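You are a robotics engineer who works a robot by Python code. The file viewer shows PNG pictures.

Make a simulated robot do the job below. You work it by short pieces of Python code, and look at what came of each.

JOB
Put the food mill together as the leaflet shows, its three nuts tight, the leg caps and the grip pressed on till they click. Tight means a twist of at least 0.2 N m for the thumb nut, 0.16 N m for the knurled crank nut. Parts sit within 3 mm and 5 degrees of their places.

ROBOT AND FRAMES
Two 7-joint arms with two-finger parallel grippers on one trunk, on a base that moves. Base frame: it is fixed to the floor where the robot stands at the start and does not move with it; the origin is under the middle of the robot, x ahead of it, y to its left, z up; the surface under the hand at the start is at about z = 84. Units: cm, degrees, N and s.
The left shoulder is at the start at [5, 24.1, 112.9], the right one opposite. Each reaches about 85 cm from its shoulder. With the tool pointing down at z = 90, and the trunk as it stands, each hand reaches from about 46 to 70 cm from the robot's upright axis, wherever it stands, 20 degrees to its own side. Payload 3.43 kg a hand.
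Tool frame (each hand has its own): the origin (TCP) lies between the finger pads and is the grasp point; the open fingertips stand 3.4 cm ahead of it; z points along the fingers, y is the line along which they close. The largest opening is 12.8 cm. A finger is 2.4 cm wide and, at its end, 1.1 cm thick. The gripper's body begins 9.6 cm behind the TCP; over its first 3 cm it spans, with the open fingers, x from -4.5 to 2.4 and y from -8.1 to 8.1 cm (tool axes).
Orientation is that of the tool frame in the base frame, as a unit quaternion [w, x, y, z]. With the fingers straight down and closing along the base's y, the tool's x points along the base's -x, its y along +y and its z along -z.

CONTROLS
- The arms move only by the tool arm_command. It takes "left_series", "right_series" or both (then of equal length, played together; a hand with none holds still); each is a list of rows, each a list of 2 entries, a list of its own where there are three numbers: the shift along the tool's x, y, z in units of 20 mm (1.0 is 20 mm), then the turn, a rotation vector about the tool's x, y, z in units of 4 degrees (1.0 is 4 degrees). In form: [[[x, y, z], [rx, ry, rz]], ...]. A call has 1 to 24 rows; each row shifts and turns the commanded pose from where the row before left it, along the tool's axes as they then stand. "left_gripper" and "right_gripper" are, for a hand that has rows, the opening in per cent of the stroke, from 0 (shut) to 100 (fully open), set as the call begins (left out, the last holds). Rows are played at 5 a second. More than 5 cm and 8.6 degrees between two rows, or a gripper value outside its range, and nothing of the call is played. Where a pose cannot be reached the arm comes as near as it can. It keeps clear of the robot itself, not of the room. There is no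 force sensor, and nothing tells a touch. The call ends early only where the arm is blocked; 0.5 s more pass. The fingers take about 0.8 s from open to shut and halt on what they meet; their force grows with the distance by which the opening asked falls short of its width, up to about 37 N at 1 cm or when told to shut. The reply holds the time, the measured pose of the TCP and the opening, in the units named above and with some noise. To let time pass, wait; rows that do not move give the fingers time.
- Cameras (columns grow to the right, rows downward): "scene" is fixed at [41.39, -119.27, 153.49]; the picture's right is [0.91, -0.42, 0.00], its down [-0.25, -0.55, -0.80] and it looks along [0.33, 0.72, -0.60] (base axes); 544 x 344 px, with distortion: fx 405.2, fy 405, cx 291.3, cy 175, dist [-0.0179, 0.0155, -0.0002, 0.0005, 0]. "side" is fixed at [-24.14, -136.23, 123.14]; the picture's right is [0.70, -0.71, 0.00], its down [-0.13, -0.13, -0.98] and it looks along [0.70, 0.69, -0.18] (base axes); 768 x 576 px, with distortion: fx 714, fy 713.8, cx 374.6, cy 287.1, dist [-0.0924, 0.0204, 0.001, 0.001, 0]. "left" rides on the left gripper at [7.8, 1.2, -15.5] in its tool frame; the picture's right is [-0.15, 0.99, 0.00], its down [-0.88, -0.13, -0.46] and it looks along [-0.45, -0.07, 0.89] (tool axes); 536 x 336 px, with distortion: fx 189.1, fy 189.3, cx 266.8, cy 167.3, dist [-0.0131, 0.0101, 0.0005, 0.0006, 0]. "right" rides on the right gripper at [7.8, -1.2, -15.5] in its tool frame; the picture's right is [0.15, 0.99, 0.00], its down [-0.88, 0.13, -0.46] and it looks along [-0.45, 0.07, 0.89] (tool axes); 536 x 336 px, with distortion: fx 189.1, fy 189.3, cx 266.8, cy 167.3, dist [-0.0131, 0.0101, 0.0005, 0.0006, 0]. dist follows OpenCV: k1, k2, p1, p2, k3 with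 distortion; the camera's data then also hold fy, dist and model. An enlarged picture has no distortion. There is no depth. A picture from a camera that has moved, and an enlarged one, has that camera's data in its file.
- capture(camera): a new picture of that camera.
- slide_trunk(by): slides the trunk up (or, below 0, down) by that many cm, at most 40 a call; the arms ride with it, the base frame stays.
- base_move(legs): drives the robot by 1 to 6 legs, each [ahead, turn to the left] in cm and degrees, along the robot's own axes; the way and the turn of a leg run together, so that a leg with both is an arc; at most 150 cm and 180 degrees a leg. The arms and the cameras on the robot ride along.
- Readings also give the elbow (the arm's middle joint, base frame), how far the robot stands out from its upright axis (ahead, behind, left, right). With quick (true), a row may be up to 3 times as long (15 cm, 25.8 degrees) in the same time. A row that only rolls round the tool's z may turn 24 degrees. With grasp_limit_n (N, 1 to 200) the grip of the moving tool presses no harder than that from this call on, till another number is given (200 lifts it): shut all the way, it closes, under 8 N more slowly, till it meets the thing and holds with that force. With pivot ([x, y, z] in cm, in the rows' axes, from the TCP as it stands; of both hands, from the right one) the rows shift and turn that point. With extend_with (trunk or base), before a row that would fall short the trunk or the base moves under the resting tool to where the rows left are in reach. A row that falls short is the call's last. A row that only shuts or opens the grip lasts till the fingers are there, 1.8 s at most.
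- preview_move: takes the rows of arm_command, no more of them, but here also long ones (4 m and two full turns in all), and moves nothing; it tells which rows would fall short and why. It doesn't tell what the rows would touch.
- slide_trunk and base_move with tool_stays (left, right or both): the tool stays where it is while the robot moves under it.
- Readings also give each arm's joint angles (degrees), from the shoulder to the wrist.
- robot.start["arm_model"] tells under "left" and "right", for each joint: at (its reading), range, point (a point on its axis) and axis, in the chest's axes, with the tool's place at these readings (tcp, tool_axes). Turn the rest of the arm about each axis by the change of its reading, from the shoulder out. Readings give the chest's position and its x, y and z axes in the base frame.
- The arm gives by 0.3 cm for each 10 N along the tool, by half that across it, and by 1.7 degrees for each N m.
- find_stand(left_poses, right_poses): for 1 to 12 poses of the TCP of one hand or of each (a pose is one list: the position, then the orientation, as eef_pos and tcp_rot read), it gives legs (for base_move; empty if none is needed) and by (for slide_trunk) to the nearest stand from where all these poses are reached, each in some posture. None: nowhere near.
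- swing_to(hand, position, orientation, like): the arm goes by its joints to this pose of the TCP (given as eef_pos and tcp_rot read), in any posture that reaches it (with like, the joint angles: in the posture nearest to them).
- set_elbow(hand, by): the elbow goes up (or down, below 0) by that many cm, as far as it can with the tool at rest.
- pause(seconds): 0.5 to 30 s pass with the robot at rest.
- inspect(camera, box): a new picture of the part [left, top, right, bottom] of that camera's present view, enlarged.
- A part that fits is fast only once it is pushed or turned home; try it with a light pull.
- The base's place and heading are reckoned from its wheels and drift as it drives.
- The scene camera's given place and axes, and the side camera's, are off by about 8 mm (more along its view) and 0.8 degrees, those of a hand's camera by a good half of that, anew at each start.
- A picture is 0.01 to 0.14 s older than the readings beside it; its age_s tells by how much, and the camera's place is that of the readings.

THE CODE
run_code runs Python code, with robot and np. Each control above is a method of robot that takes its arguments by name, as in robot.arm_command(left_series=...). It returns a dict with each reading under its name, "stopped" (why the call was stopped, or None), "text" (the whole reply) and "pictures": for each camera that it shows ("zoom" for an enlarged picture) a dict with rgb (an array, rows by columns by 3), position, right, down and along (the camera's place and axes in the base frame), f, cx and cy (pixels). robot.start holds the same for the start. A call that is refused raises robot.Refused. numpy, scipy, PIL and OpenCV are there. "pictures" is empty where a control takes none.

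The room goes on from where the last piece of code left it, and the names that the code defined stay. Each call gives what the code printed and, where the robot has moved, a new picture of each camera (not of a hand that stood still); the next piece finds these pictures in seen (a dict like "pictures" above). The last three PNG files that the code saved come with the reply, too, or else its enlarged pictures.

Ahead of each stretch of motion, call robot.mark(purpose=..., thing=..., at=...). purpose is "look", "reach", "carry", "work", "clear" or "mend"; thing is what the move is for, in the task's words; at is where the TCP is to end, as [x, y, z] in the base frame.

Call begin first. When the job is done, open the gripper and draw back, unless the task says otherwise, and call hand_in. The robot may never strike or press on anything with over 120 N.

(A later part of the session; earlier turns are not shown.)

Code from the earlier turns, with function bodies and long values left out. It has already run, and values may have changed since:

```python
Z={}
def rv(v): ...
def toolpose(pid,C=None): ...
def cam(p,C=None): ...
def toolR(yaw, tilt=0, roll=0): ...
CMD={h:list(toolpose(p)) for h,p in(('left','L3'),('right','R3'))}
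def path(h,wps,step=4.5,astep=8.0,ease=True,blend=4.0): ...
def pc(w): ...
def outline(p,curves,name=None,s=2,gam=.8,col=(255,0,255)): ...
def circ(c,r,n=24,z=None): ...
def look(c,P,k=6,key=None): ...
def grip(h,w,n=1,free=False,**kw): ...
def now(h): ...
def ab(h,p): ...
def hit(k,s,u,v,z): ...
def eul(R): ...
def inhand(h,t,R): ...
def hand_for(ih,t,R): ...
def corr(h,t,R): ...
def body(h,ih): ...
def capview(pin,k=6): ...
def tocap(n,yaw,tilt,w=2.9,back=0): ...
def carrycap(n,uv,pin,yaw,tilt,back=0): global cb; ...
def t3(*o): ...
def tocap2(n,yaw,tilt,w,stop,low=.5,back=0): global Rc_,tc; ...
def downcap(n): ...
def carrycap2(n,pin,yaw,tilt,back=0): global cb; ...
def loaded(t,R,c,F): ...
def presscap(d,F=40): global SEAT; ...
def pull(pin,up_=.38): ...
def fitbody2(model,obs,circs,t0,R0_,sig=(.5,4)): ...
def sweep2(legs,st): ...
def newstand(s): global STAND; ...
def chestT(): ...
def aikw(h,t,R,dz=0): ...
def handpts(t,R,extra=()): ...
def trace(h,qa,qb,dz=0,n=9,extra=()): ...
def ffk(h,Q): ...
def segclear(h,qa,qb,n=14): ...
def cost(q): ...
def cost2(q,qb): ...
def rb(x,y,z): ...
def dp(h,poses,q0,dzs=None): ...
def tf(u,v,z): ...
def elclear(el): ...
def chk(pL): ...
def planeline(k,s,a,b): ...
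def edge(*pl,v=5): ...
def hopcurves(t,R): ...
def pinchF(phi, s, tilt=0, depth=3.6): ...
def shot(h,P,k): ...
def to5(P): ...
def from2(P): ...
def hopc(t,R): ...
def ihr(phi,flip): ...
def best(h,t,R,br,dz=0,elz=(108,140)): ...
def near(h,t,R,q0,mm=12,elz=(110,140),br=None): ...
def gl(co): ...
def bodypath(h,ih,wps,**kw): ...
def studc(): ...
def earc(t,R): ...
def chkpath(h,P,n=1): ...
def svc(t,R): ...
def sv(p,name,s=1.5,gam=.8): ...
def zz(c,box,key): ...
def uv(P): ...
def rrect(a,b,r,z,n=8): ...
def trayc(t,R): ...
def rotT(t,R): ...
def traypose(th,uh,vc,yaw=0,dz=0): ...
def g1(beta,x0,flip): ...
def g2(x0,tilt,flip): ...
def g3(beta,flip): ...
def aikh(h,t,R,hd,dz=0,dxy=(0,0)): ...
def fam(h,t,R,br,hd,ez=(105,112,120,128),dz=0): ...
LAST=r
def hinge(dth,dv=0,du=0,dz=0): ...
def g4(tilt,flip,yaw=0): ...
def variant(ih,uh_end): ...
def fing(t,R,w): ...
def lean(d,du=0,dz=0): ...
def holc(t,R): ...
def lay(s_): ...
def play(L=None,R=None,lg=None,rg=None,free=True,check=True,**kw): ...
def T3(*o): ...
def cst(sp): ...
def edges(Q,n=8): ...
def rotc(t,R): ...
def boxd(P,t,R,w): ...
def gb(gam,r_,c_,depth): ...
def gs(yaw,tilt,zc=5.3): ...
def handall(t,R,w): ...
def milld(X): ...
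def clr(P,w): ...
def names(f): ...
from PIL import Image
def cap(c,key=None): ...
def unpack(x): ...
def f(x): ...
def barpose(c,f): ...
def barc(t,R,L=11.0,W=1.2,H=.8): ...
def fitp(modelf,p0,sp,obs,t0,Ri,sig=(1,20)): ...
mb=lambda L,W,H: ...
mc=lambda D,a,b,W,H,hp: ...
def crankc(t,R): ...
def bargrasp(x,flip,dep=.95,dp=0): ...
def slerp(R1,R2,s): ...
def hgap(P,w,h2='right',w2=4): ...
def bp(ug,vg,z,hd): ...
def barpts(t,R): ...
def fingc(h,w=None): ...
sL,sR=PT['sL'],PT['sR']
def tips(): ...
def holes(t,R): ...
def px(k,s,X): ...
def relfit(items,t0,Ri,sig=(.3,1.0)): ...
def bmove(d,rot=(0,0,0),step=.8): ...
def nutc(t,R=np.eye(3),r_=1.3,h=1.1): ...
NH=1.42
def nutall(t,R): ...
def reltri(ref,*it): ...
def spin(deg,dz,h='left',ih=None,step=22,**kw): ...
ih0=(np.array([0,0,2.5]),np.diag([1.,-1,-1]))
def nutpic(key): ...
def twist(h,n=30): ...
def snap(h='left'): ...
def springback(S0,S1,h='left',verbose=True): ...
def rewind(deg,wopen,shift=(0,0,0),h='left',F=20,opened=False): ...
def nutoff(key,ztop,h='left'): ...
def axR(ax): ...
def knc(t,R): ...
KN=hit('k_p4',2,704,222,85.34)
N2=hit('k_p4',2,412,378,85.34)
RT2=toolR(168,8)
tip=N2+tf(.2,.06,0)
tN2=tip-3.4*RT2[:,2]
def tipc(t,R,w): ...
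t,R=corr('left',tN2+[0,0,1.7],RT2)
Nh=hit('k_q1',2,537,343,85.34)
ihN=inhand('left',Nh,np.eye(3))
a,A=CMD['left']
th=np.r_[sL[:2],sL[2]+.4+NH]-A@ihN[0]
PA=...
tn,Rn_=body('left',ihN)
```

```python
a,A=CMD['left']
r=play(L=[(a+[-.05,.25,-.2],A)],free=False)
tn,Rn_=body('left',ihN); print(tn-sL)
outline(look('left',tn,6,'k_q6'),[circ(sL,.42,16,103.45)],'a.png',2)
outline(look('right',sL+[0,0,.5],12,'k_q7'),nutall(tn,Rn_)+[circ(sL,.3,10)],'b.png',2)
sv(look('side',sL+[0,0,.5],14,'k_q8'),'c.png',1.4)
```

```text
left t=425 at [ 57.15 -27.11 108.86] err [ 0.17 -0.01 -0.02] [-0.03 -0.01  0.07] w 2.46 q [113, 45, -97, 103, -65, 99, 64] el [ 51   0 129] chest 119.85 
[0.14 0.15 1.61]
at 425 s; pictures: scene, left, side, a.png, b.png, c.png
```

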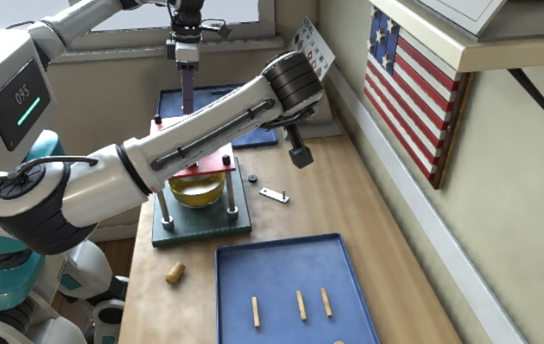

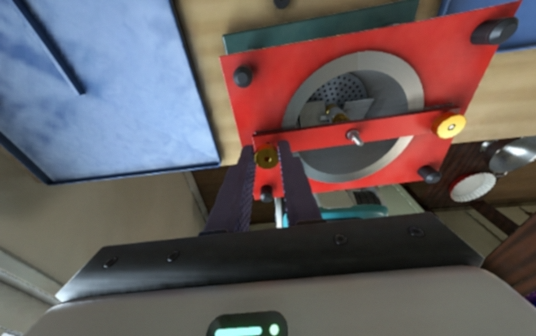

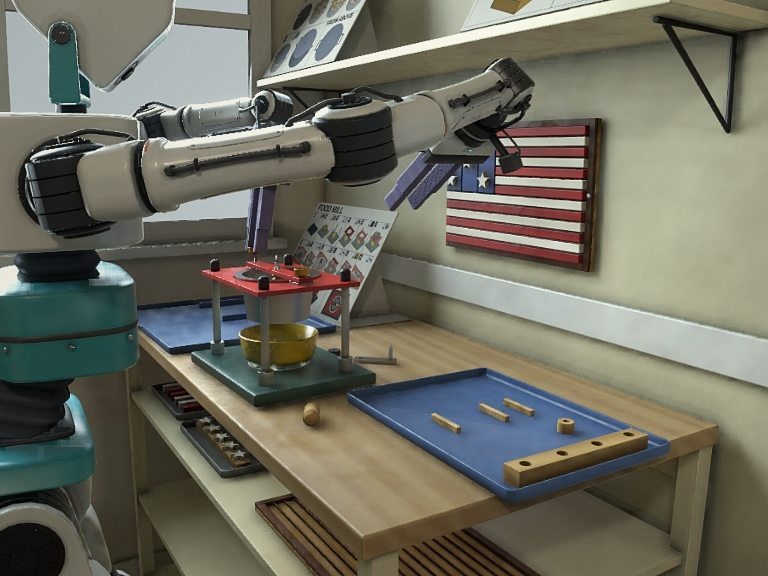

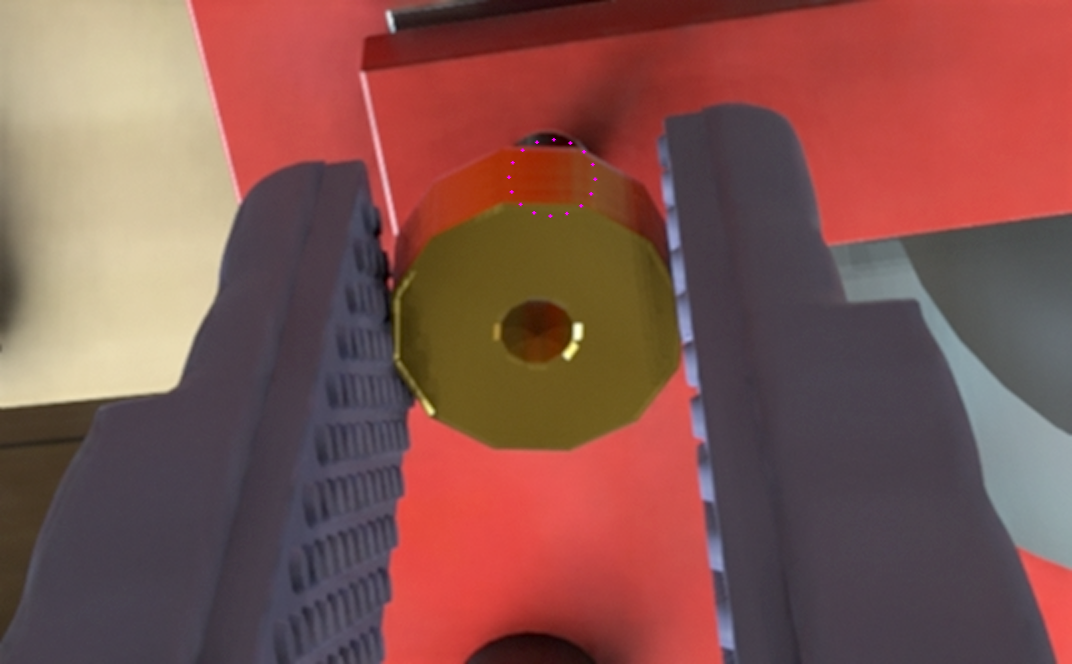

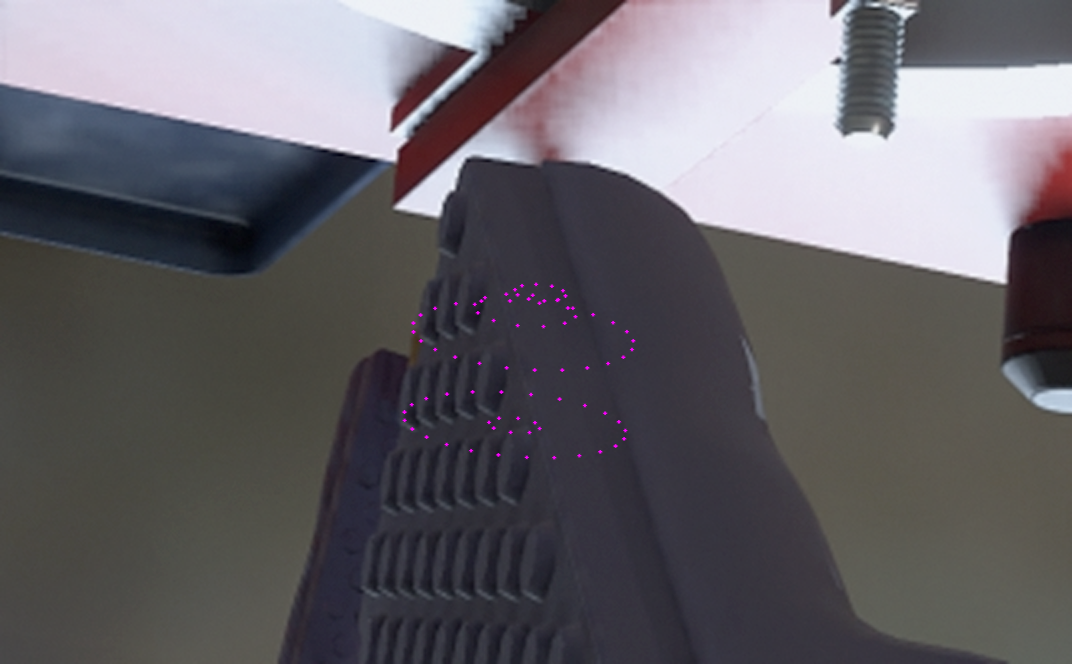

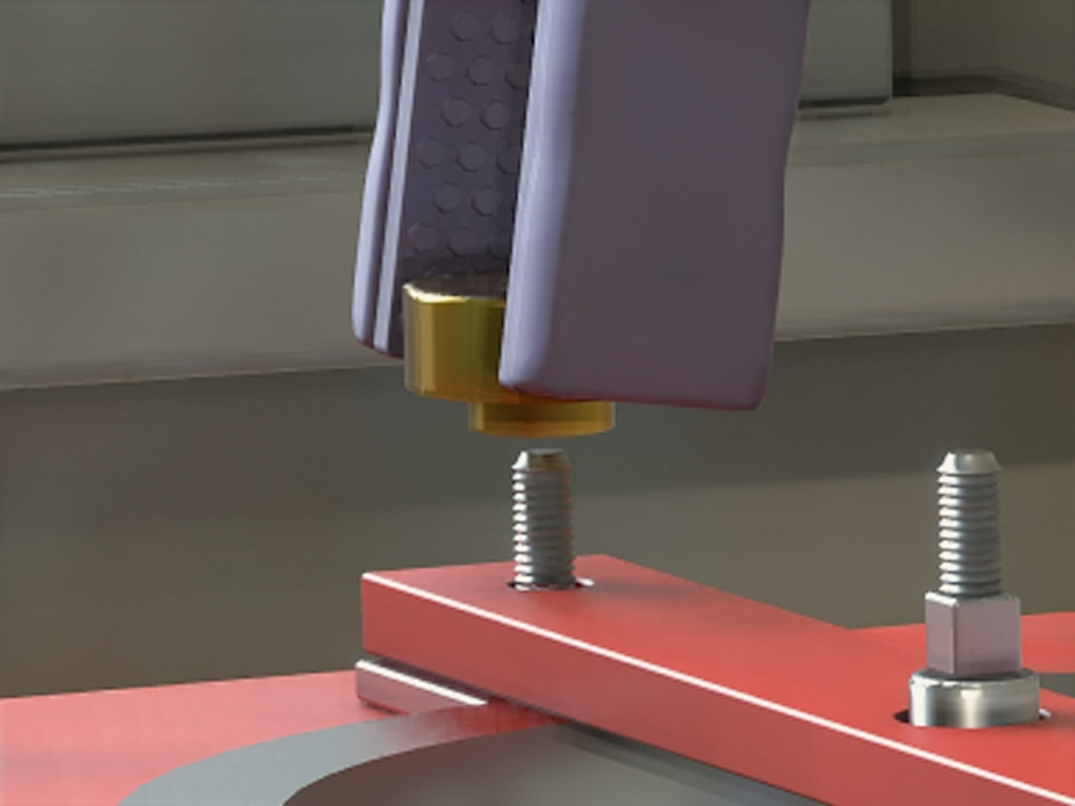

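```python
for k,pid_,o in(('k_q3',Z['k_q3']['pid'],(517,135)),('k_q6',Z['k_q6']['pid'],(550,131))):
    a_,A_=toolpose(pid_); tn_=a_+A_@ihN[0]; H_=hit(k,2,*o,103.45); print(k,'hole far edge - nut (uv)',uv(H_-tn_))
print('side right in uv',uv(np.cross((sL-cam('k_q8')['position'])/np.linalg.norm((sL-cam('k_q8')['position'])[:2]),[0,0,1.])))
# bar's left end against the stud, from the side picture
print('hole',uv(hit('k_q8',1.4,550,583,103.45)),'stud',uv(sL))
```

```text
k_q3 hole far edge - nut (uv) [[ 0.28  0.11 -3.15]]
k_q6 hole far edge - nut (uv) [[ 0.41 -0.22 -2.92]]
side right in uv [[ 0.93 -0.38  0.  ]]
hole [[ 61.48 -12.34 103.45]] stud [[ 61.25 -12.69 104.76]]
at 425 s; pictures: none, as the robot has not moved
```

```python
a,A=CMD['left']; s0=tf(-.07,-.16,0)
r=play(L=[(a+s0+[0,0,-.05],A),(a+s0+[0,0,-.3],A),(a+s0+[0,0,-.6],A)],free=False)
tn,Rn_=body('left',ihN); print(uv(tn-sL))
outline(look('left',tn,6,'k_q9'),[],'a.png',2)
sv(look('side',sL+[0,0,.5],14,'k_r1'),'c.png',1.4)
```

```text
left t=426 at [ 56.96 -27.29 108.37] err [ 0.09 -0.04  0.09] [ 0.02 -0.02 -0.03] w 2.46 q [112, 45, -97, 103, -65, 99, 64] el [ 51   0 128] chest 119.85 
[[-0.04 -0.03  1.12]]
at 426 s; pictures: scene, left, side, a.png, c.png
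```

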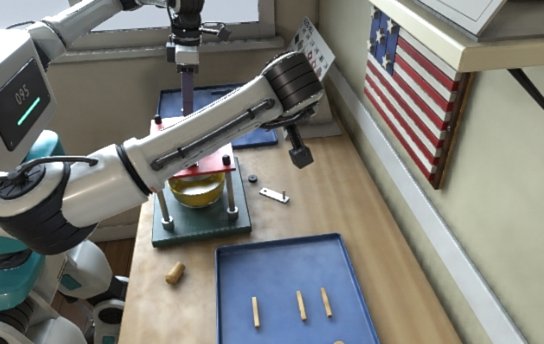

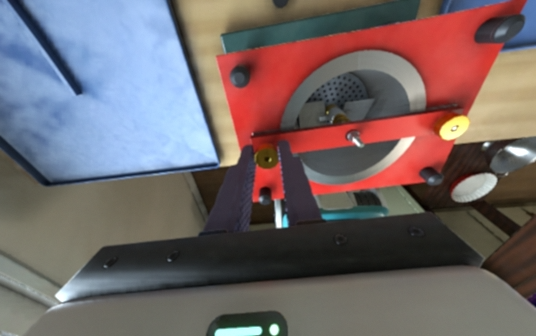

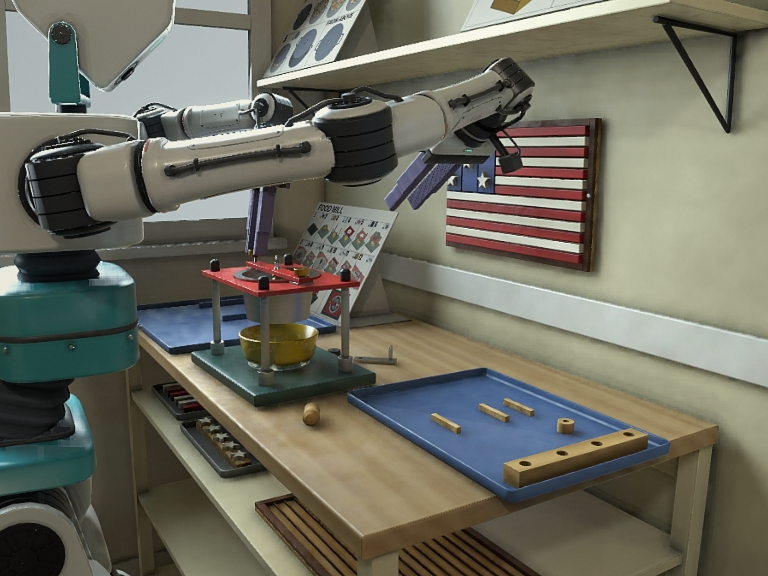

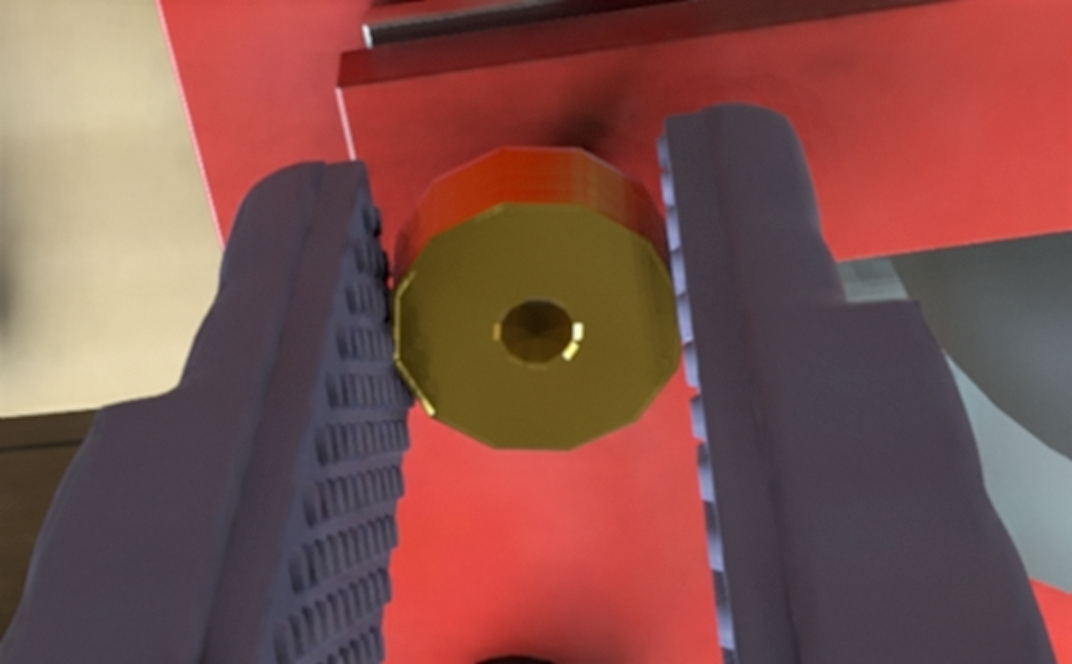

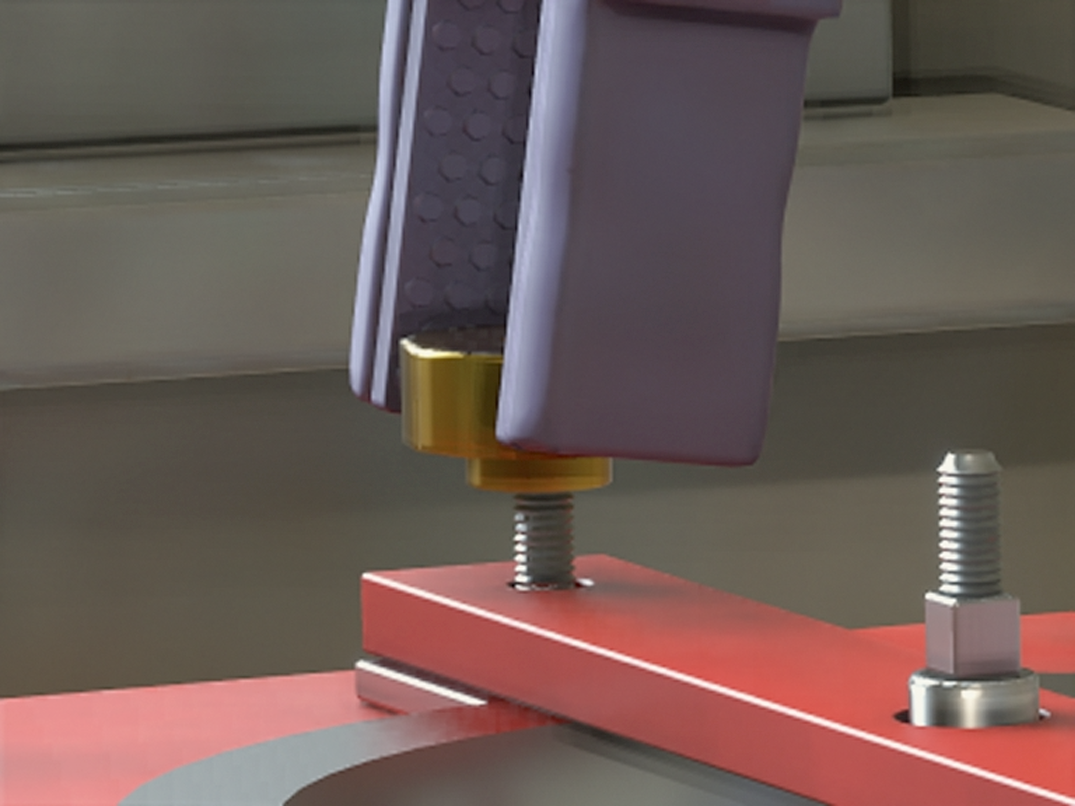

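```python
a,A=CMD['left']
r=play(L=[(a+tf(.02,.02,-.35),A),(a+tf(.03,.02,-.72),A)],free=False)
sv(look('side',sL+[0,0,.5],14,'k_r2'),'b.png',1.4)
robot.mark(purpose='work',thing='thumb nut',at=[float(sL[0]),float(sL[1]),107.4])
a,A=CMD['left']; c=a+A@ihN[0]; t1=np.r_[c[:2],107.62]
R1=toolR(168); P=[(a,A),(a,A),(t1,R1)]+[(t1,toolR(168+22.5*i)) for i in range(1,5)]
r=play(L=P,lg=pc(3.3),free=False)
a,A=now('left'); outline(nutoff('k_r3',105.17),[circ(a,1.3,24,105.17),circ(a,.3,12,105.17)],'a.png',2)
sv(look('side',sL+[0,0,.5],14,'k_r4'),'c.png',1.4)
```

```text
left t=426 at [ 56.89 -27.31 107.63] err [-0.02 -0.08  0.07] [ 0.05  0.01 -0.02] w 2.47 q [112, 45, -98, 104, -66, 98, 64] el [ 51   1 128] chest 119.85 
left t=429 at [ 56.26 -27.08 107.67] err [0.01 0.01 0.05] [ 0.08 -0.11  0.37] w 3.27 q [122, 47, -107, 113, -68, 89, 158] el [ 48   2 131] chest 119.89
at 429 s; pictures: scene, left, side, b.png, a.png, c.png
```

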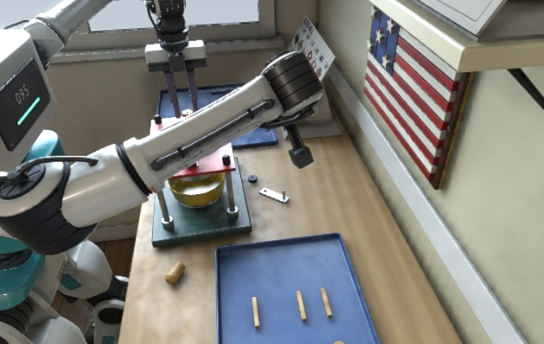

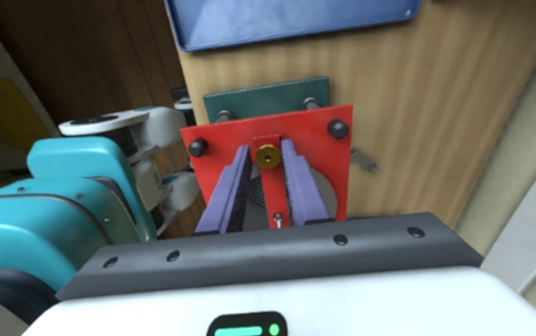

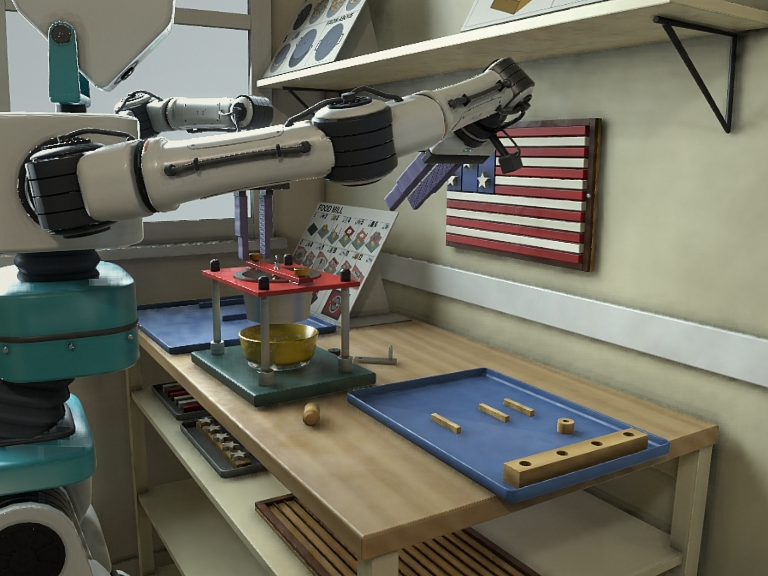

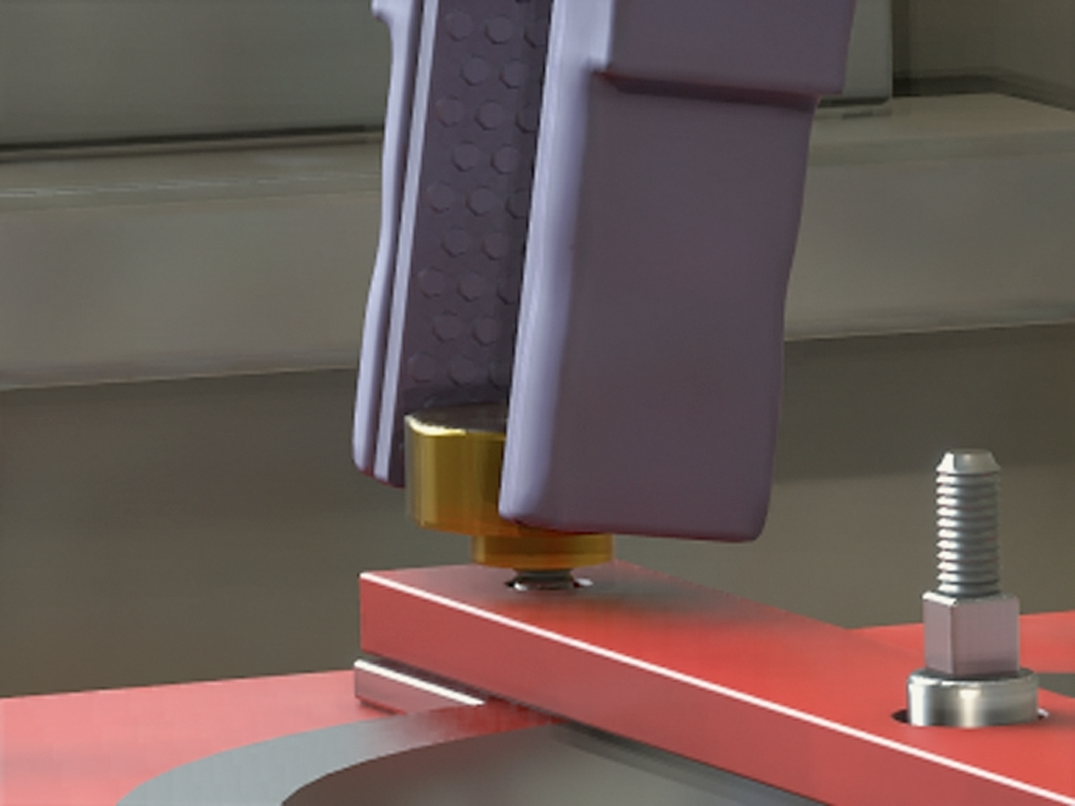

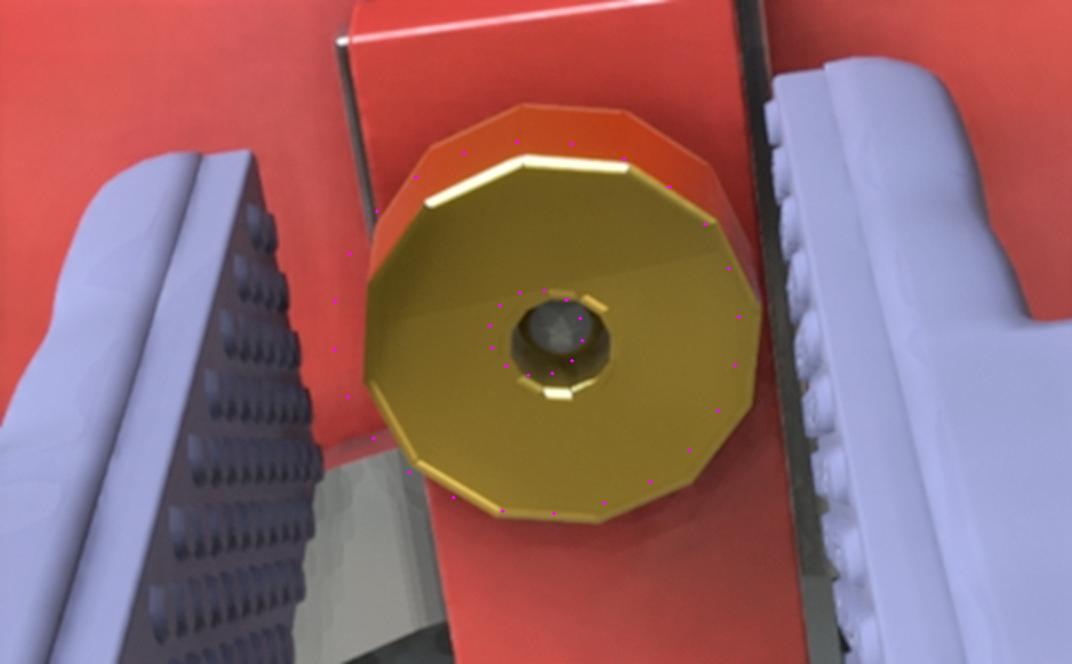

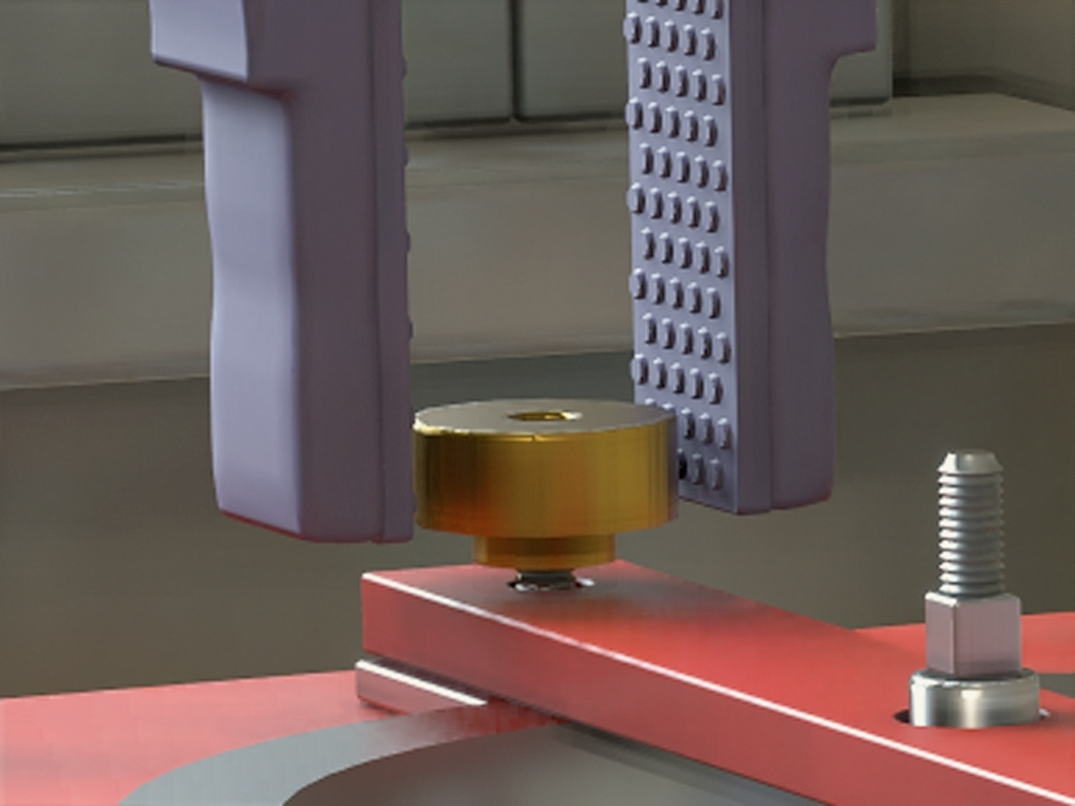

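```python
a,A=now('left'); e=hit('k_r3',2,560,343,105.17)-a; print(e)
ac,Ac=CMD['left']; ac=ac+[e[0],e[1],.08]
r=play(L=[(ac,Ac)]*2,lg=0,free=False,grasp_limit_n=30)
ims=[nutpic('k_r5')]
r=spin(24,.1,ih=ih0,step=24) if False else None
ac,Ac=CMD['left']; n=14
P=[(ac-[0,0,.09*min(1,i/2)+.09*i/n],Ac@rv([0,0,np.radians(330*i/n)])) for i in range(1,n+1)]
r=play(L=P,free=False); ims.append(nutpic('k_r6'))
Image.fromarray(np.hstack(ims)).resize((1608,504)).save('a.png')
sv(look('side',sL+[0,0,.5],14,'k_r7'),'c.png',1.4)
```

```text
[ 0.12 -0.12 -2.5 ]
left t=430 at [ 56.41 -27.22 107.67] err [ 0.03 -0.   -0.03] [ 0.06 -0.01  0.08] w 2.45 q [122, 47, -107, 112, -68, 89, 157] el [ 49   2 131] chest 119.89 
left t=433 at [ 56.39 -27.16 107.57] err [0.01 0.05 0.05] [0.04 0.13 0.05] w 2.44 q [100, 48, -81, 112, -77, 103, -168] el [ 51   1 124] chest 119.86
at 433 s; pictures: scene, left, side, a.png, c.png
```

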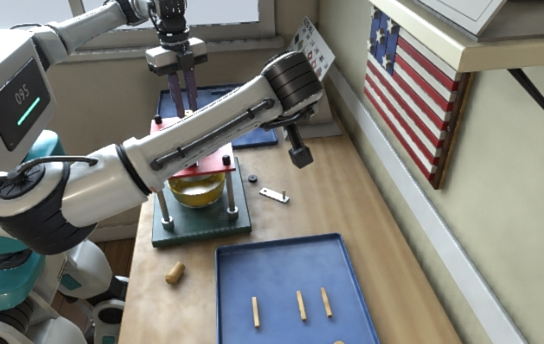

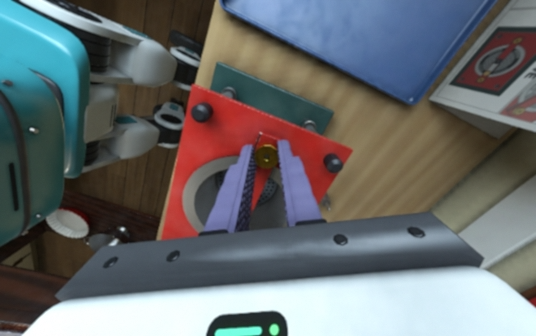

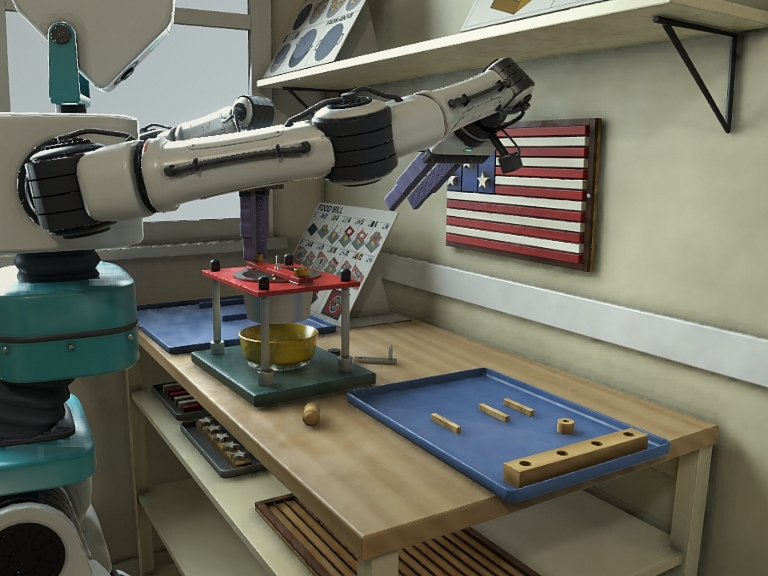

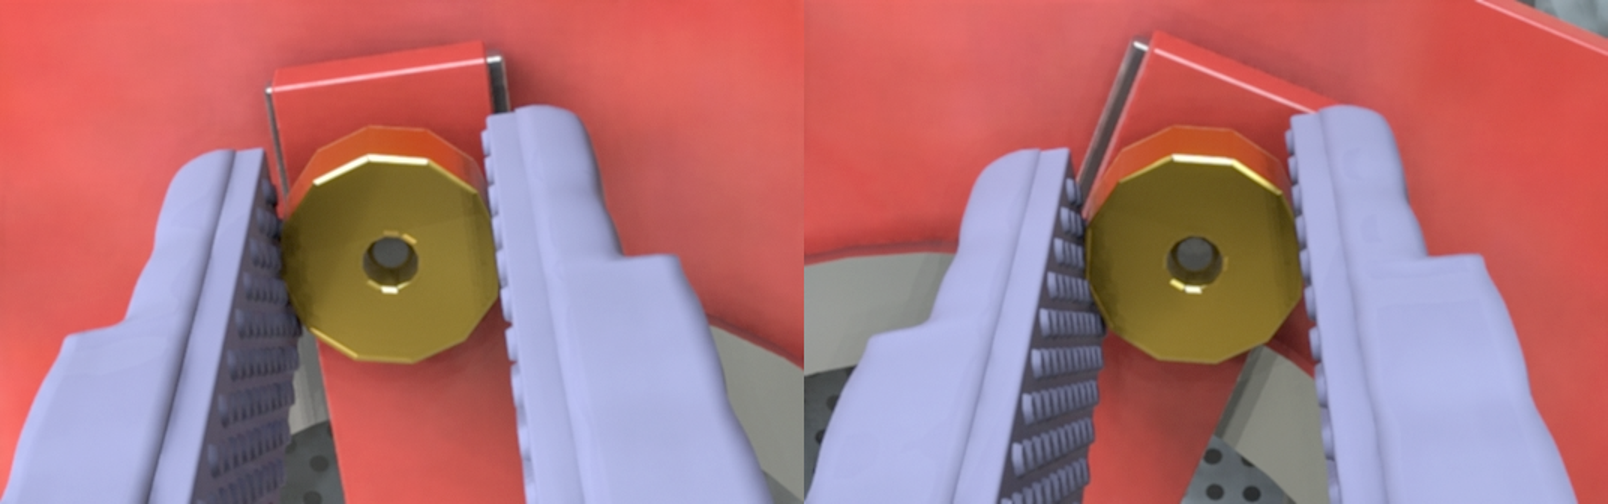

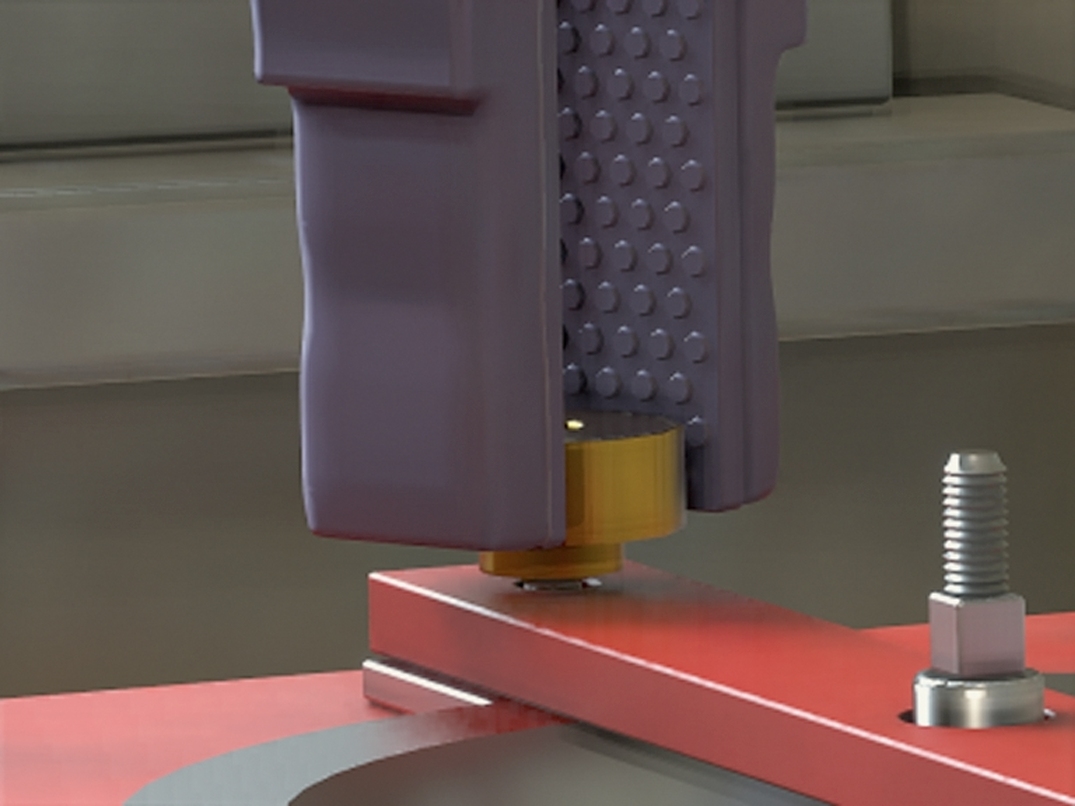

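```python
def stroke(back,turn,shift=(0,0,0),F=30,h='left',push=.0,wopen=3.25):
    rewind(back,wopen,shift=shift,h=h); r=grip(h,0,n=2,grasp_limit_n=F); im=nutpic('tmp')
    ac,Ac=CMD[h]; n=int(np.ceil(turn/23.9))
    r=play(**{h[0].upper():[(ac-[0,0,push*min(1,i/2)+turn/3600*i/n],Ac@rv([0,0,np.radians(turn*i/n)])) for i in range(1,n+1)]},free=False)
    return [im,nutpic('tmp')]
ims=stroke(330,330,shift=[-.03,.02,0],push=.03)
sv(look('side',sL+[0,0,.5],14,'k_r8'),'b.png',1.4)
ims+=stroke(330,330,shift=[0,0,.03],push=.03)
Image.fromarray(np.vstack([np.hstack(ims[:2]),np.hstack(ims[2:])])).save('a.png')
sv(look('side',sL+[0,0,.5],14,'k_r9'),'c.png',1.4)
```

```text
left t=437 at [ 56.47 -27.22 107.5 ] err [ 0.12 -0.02 -0.02] [-0.02  0.02  0.39] w 3.23 q [121, 47, -107, 112, -68, 89, 157] el [ 49   2 131] chest 119.85 
left t=438 at [ 56.45 -27.22 107.52] err [ 0.1  -0.03  0.  ] [ 0.03  0.1  -0.17] w 2.31 q [121, 47, -106, 112, -68, 89, 157] el [ 49   2 131] chest 119.85 
left t=441 at [ 56.37 -27.13 107.43] err [0.03 0.06 0.03] [ 0.05 -0.    0.13] w 2.31 q [101, 48, -81, 112, -77, 103, -168] el [ 51   2 124] chest 119.62 
left t=446 at [ 56.45 -27.13 107.34] err [ 0.11  0.07 -0.09] [ 0.19 -0.06  0.4 ] w 3.22 q [120, 48, -105, 113, -69, 90, 158] el [ 49   2 131] chest 119.79 
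left t=447 at [ 56.51 -27.15 107.34] err [ 0.16  0.05 -0.08] [0.26 0.08 0.03] w 2.47 q [120, 47, -105, 112, -69, 90, 158] el [ 49   2 131] chest 119.79 
left t=450 at [ 56.39 -27.16 107.35] err [0.04 0.04 0.04] [0.03 0.02 0.14] w 2.47 q [99, 48, -81, 113, -78, 103, -168] el [ 51   2 124] chest 119.95
at 450 s; pictures: scene, left, side, b.png, a.png, c.png
```

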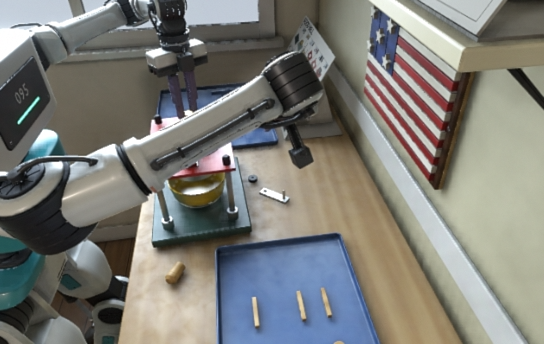

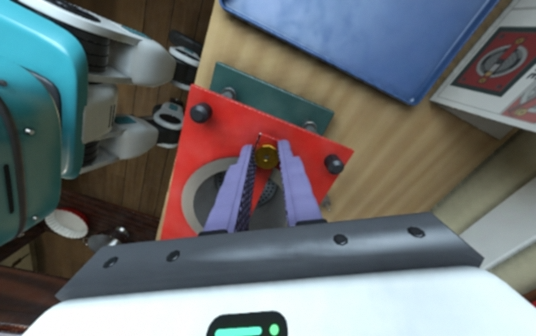

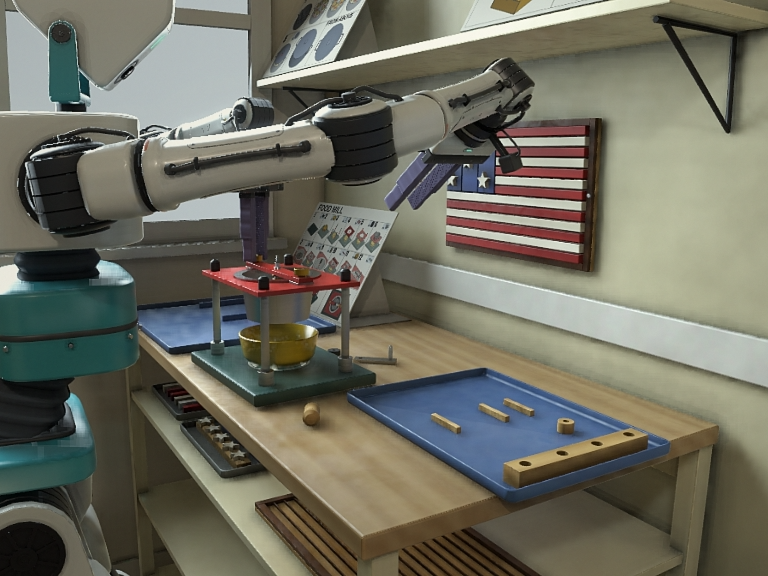

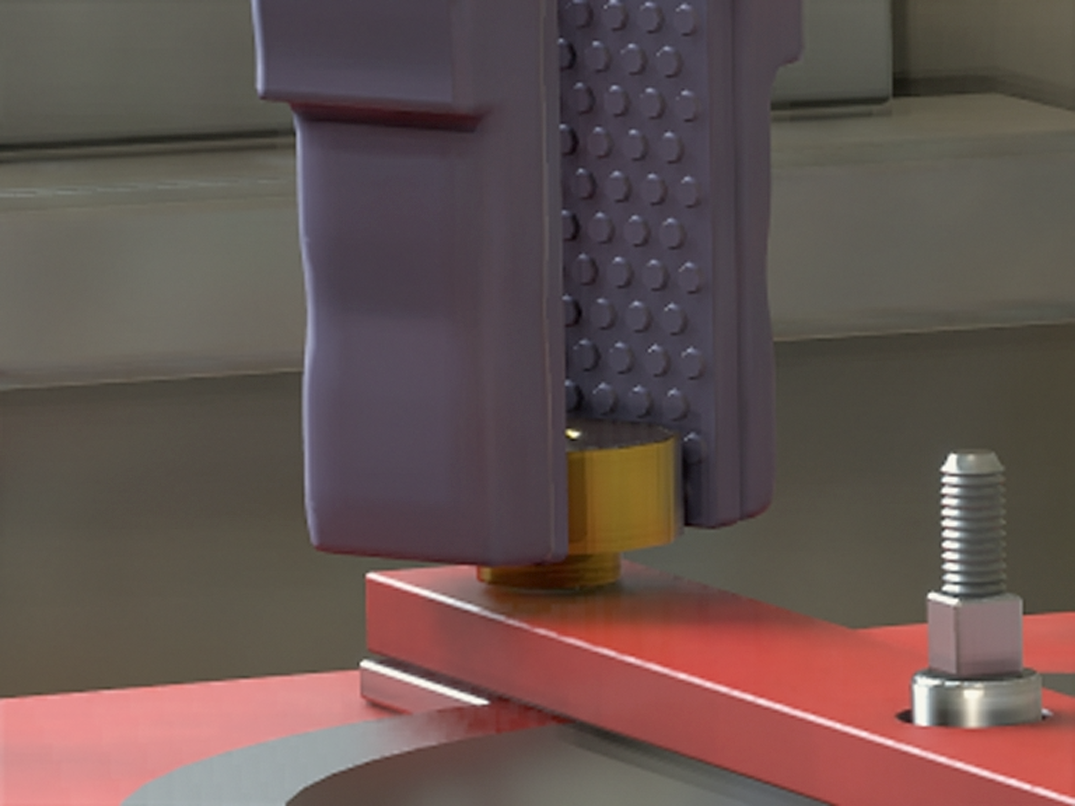

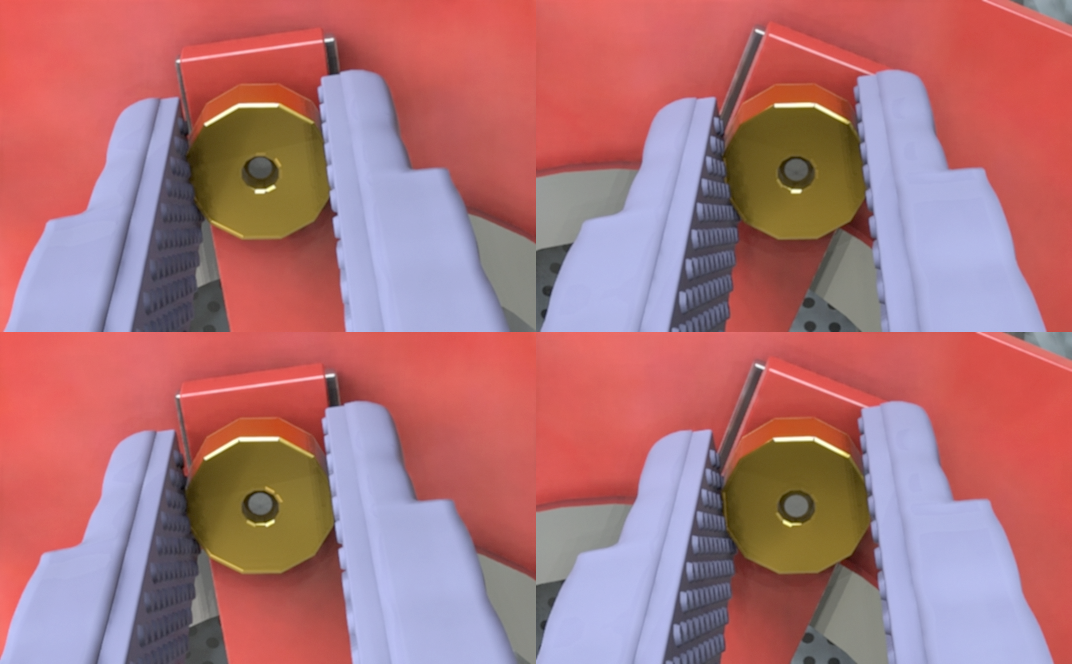

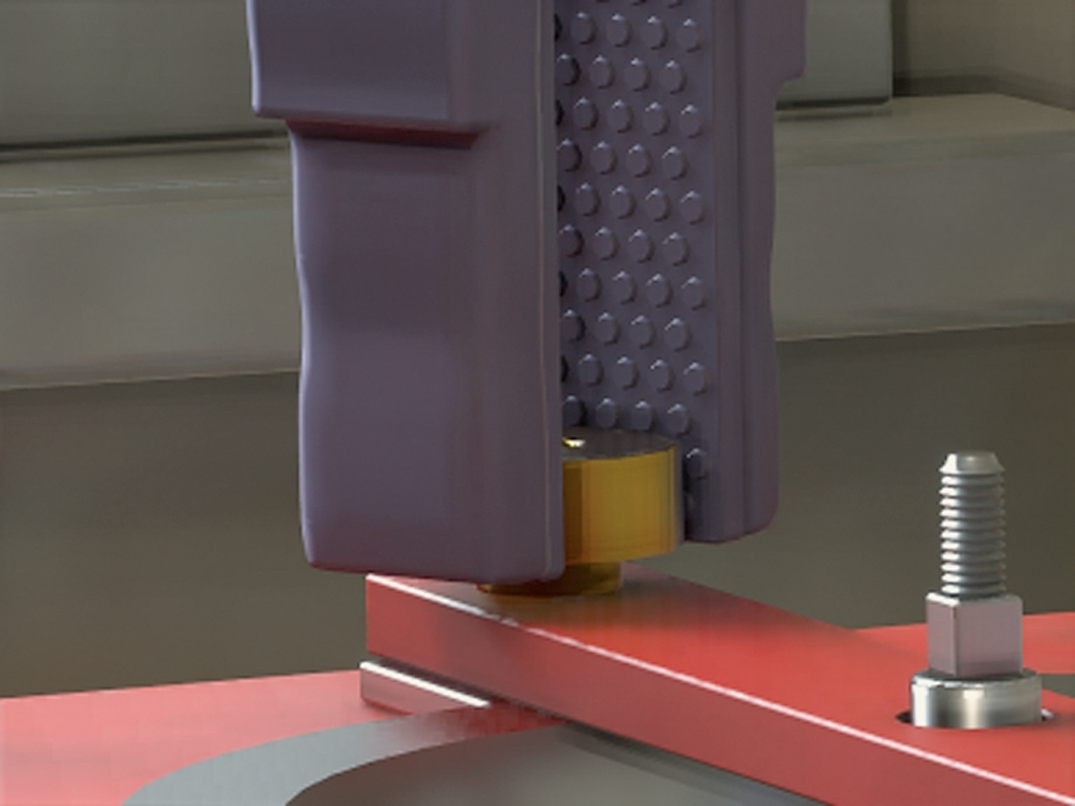

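```python
ims=stroke(300,66,shift=[0,0,.07],push=.03)[1:]
w0=LAST['left_gripper_width']
for i in range(7):
    if LAST['left_gripper_width']>2.36: break
    r=spin(14,.004,ih=ih0,step=7.1); ims.append(nutpic('tmp'))
ims=ims[-4:]
while len(ims)<4: ims.append(ims[-1]*0)
Image.fromarray(np.vstack([np.hstack(ims[:2]),np.hstack(ims[2:])])).save('a.png')
sv(look('side',sL+[0,0,.5],14,'k_s1'),'c.png',1.4)
```

```text
left t=454 at [ 56.28 -27.1  107.32] err [-0.06  0.1  -0.06] [0.03 0.01 0.42] w 3.24 q [118, 48, -103, 113, -70, 90, 128] el [ 49   2 130] chest 119.85 
left t=455 at [ 56.38 -27.2  107.26] err [ 0.03 -0.01 -0.12] [ 0.   -0.03  0.03] w 2.33 q [118, 48, -103, 113, -70, 90, 128] el [ 50   2 130] chest 119.85 
left t=456 at [ 56.35 -27.18 107.24] err [ 0.    0.01 -0.09] [-0.11 -0.07  0.12] w 2.33 q [113, 49, -97, 113, -72, 94, 63] el [ 50   2 128] chest 119.93 
left t=457 at [ 56.37 -27.18 107.25] err [ 0.02  0.01 -0.07] [-0.01 -0.07  0.31] w 2.33 q [112, 49, -96, 113, -73, 94, 50] el [ 50   2 128] chest 119.92 
left t=458 at [ 56.4  -27.18 107.22] err [ 0.05  0.02 -0.1 ] [-0.08 -0.02  0.66] w 2.33 q [111, 49, -94, 113, -73, 95, 36] el [ 50   2 128] chest 119.92 
left t=458 at [ 56.44 -26.99 107.26] err [ 0.1   0.2  -0.06] [-0.22 -0.13  0.78] w 2.34 q [109, 49, -93, 113, -74, 96, 22] el [ 50   2 127] chest 119.92 
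left t=459 at [ 56.44 -26.99 107.27] err [ 0.1   0.2  -0.04] [ 0.18 -0.01  0.61] w 2.38 q [109, 49, -93, 112, -74, 96, 8] el [ 50   2 127] chest 120.0
at 459 s; pictures: scene, left, side, a.png, c.png
```

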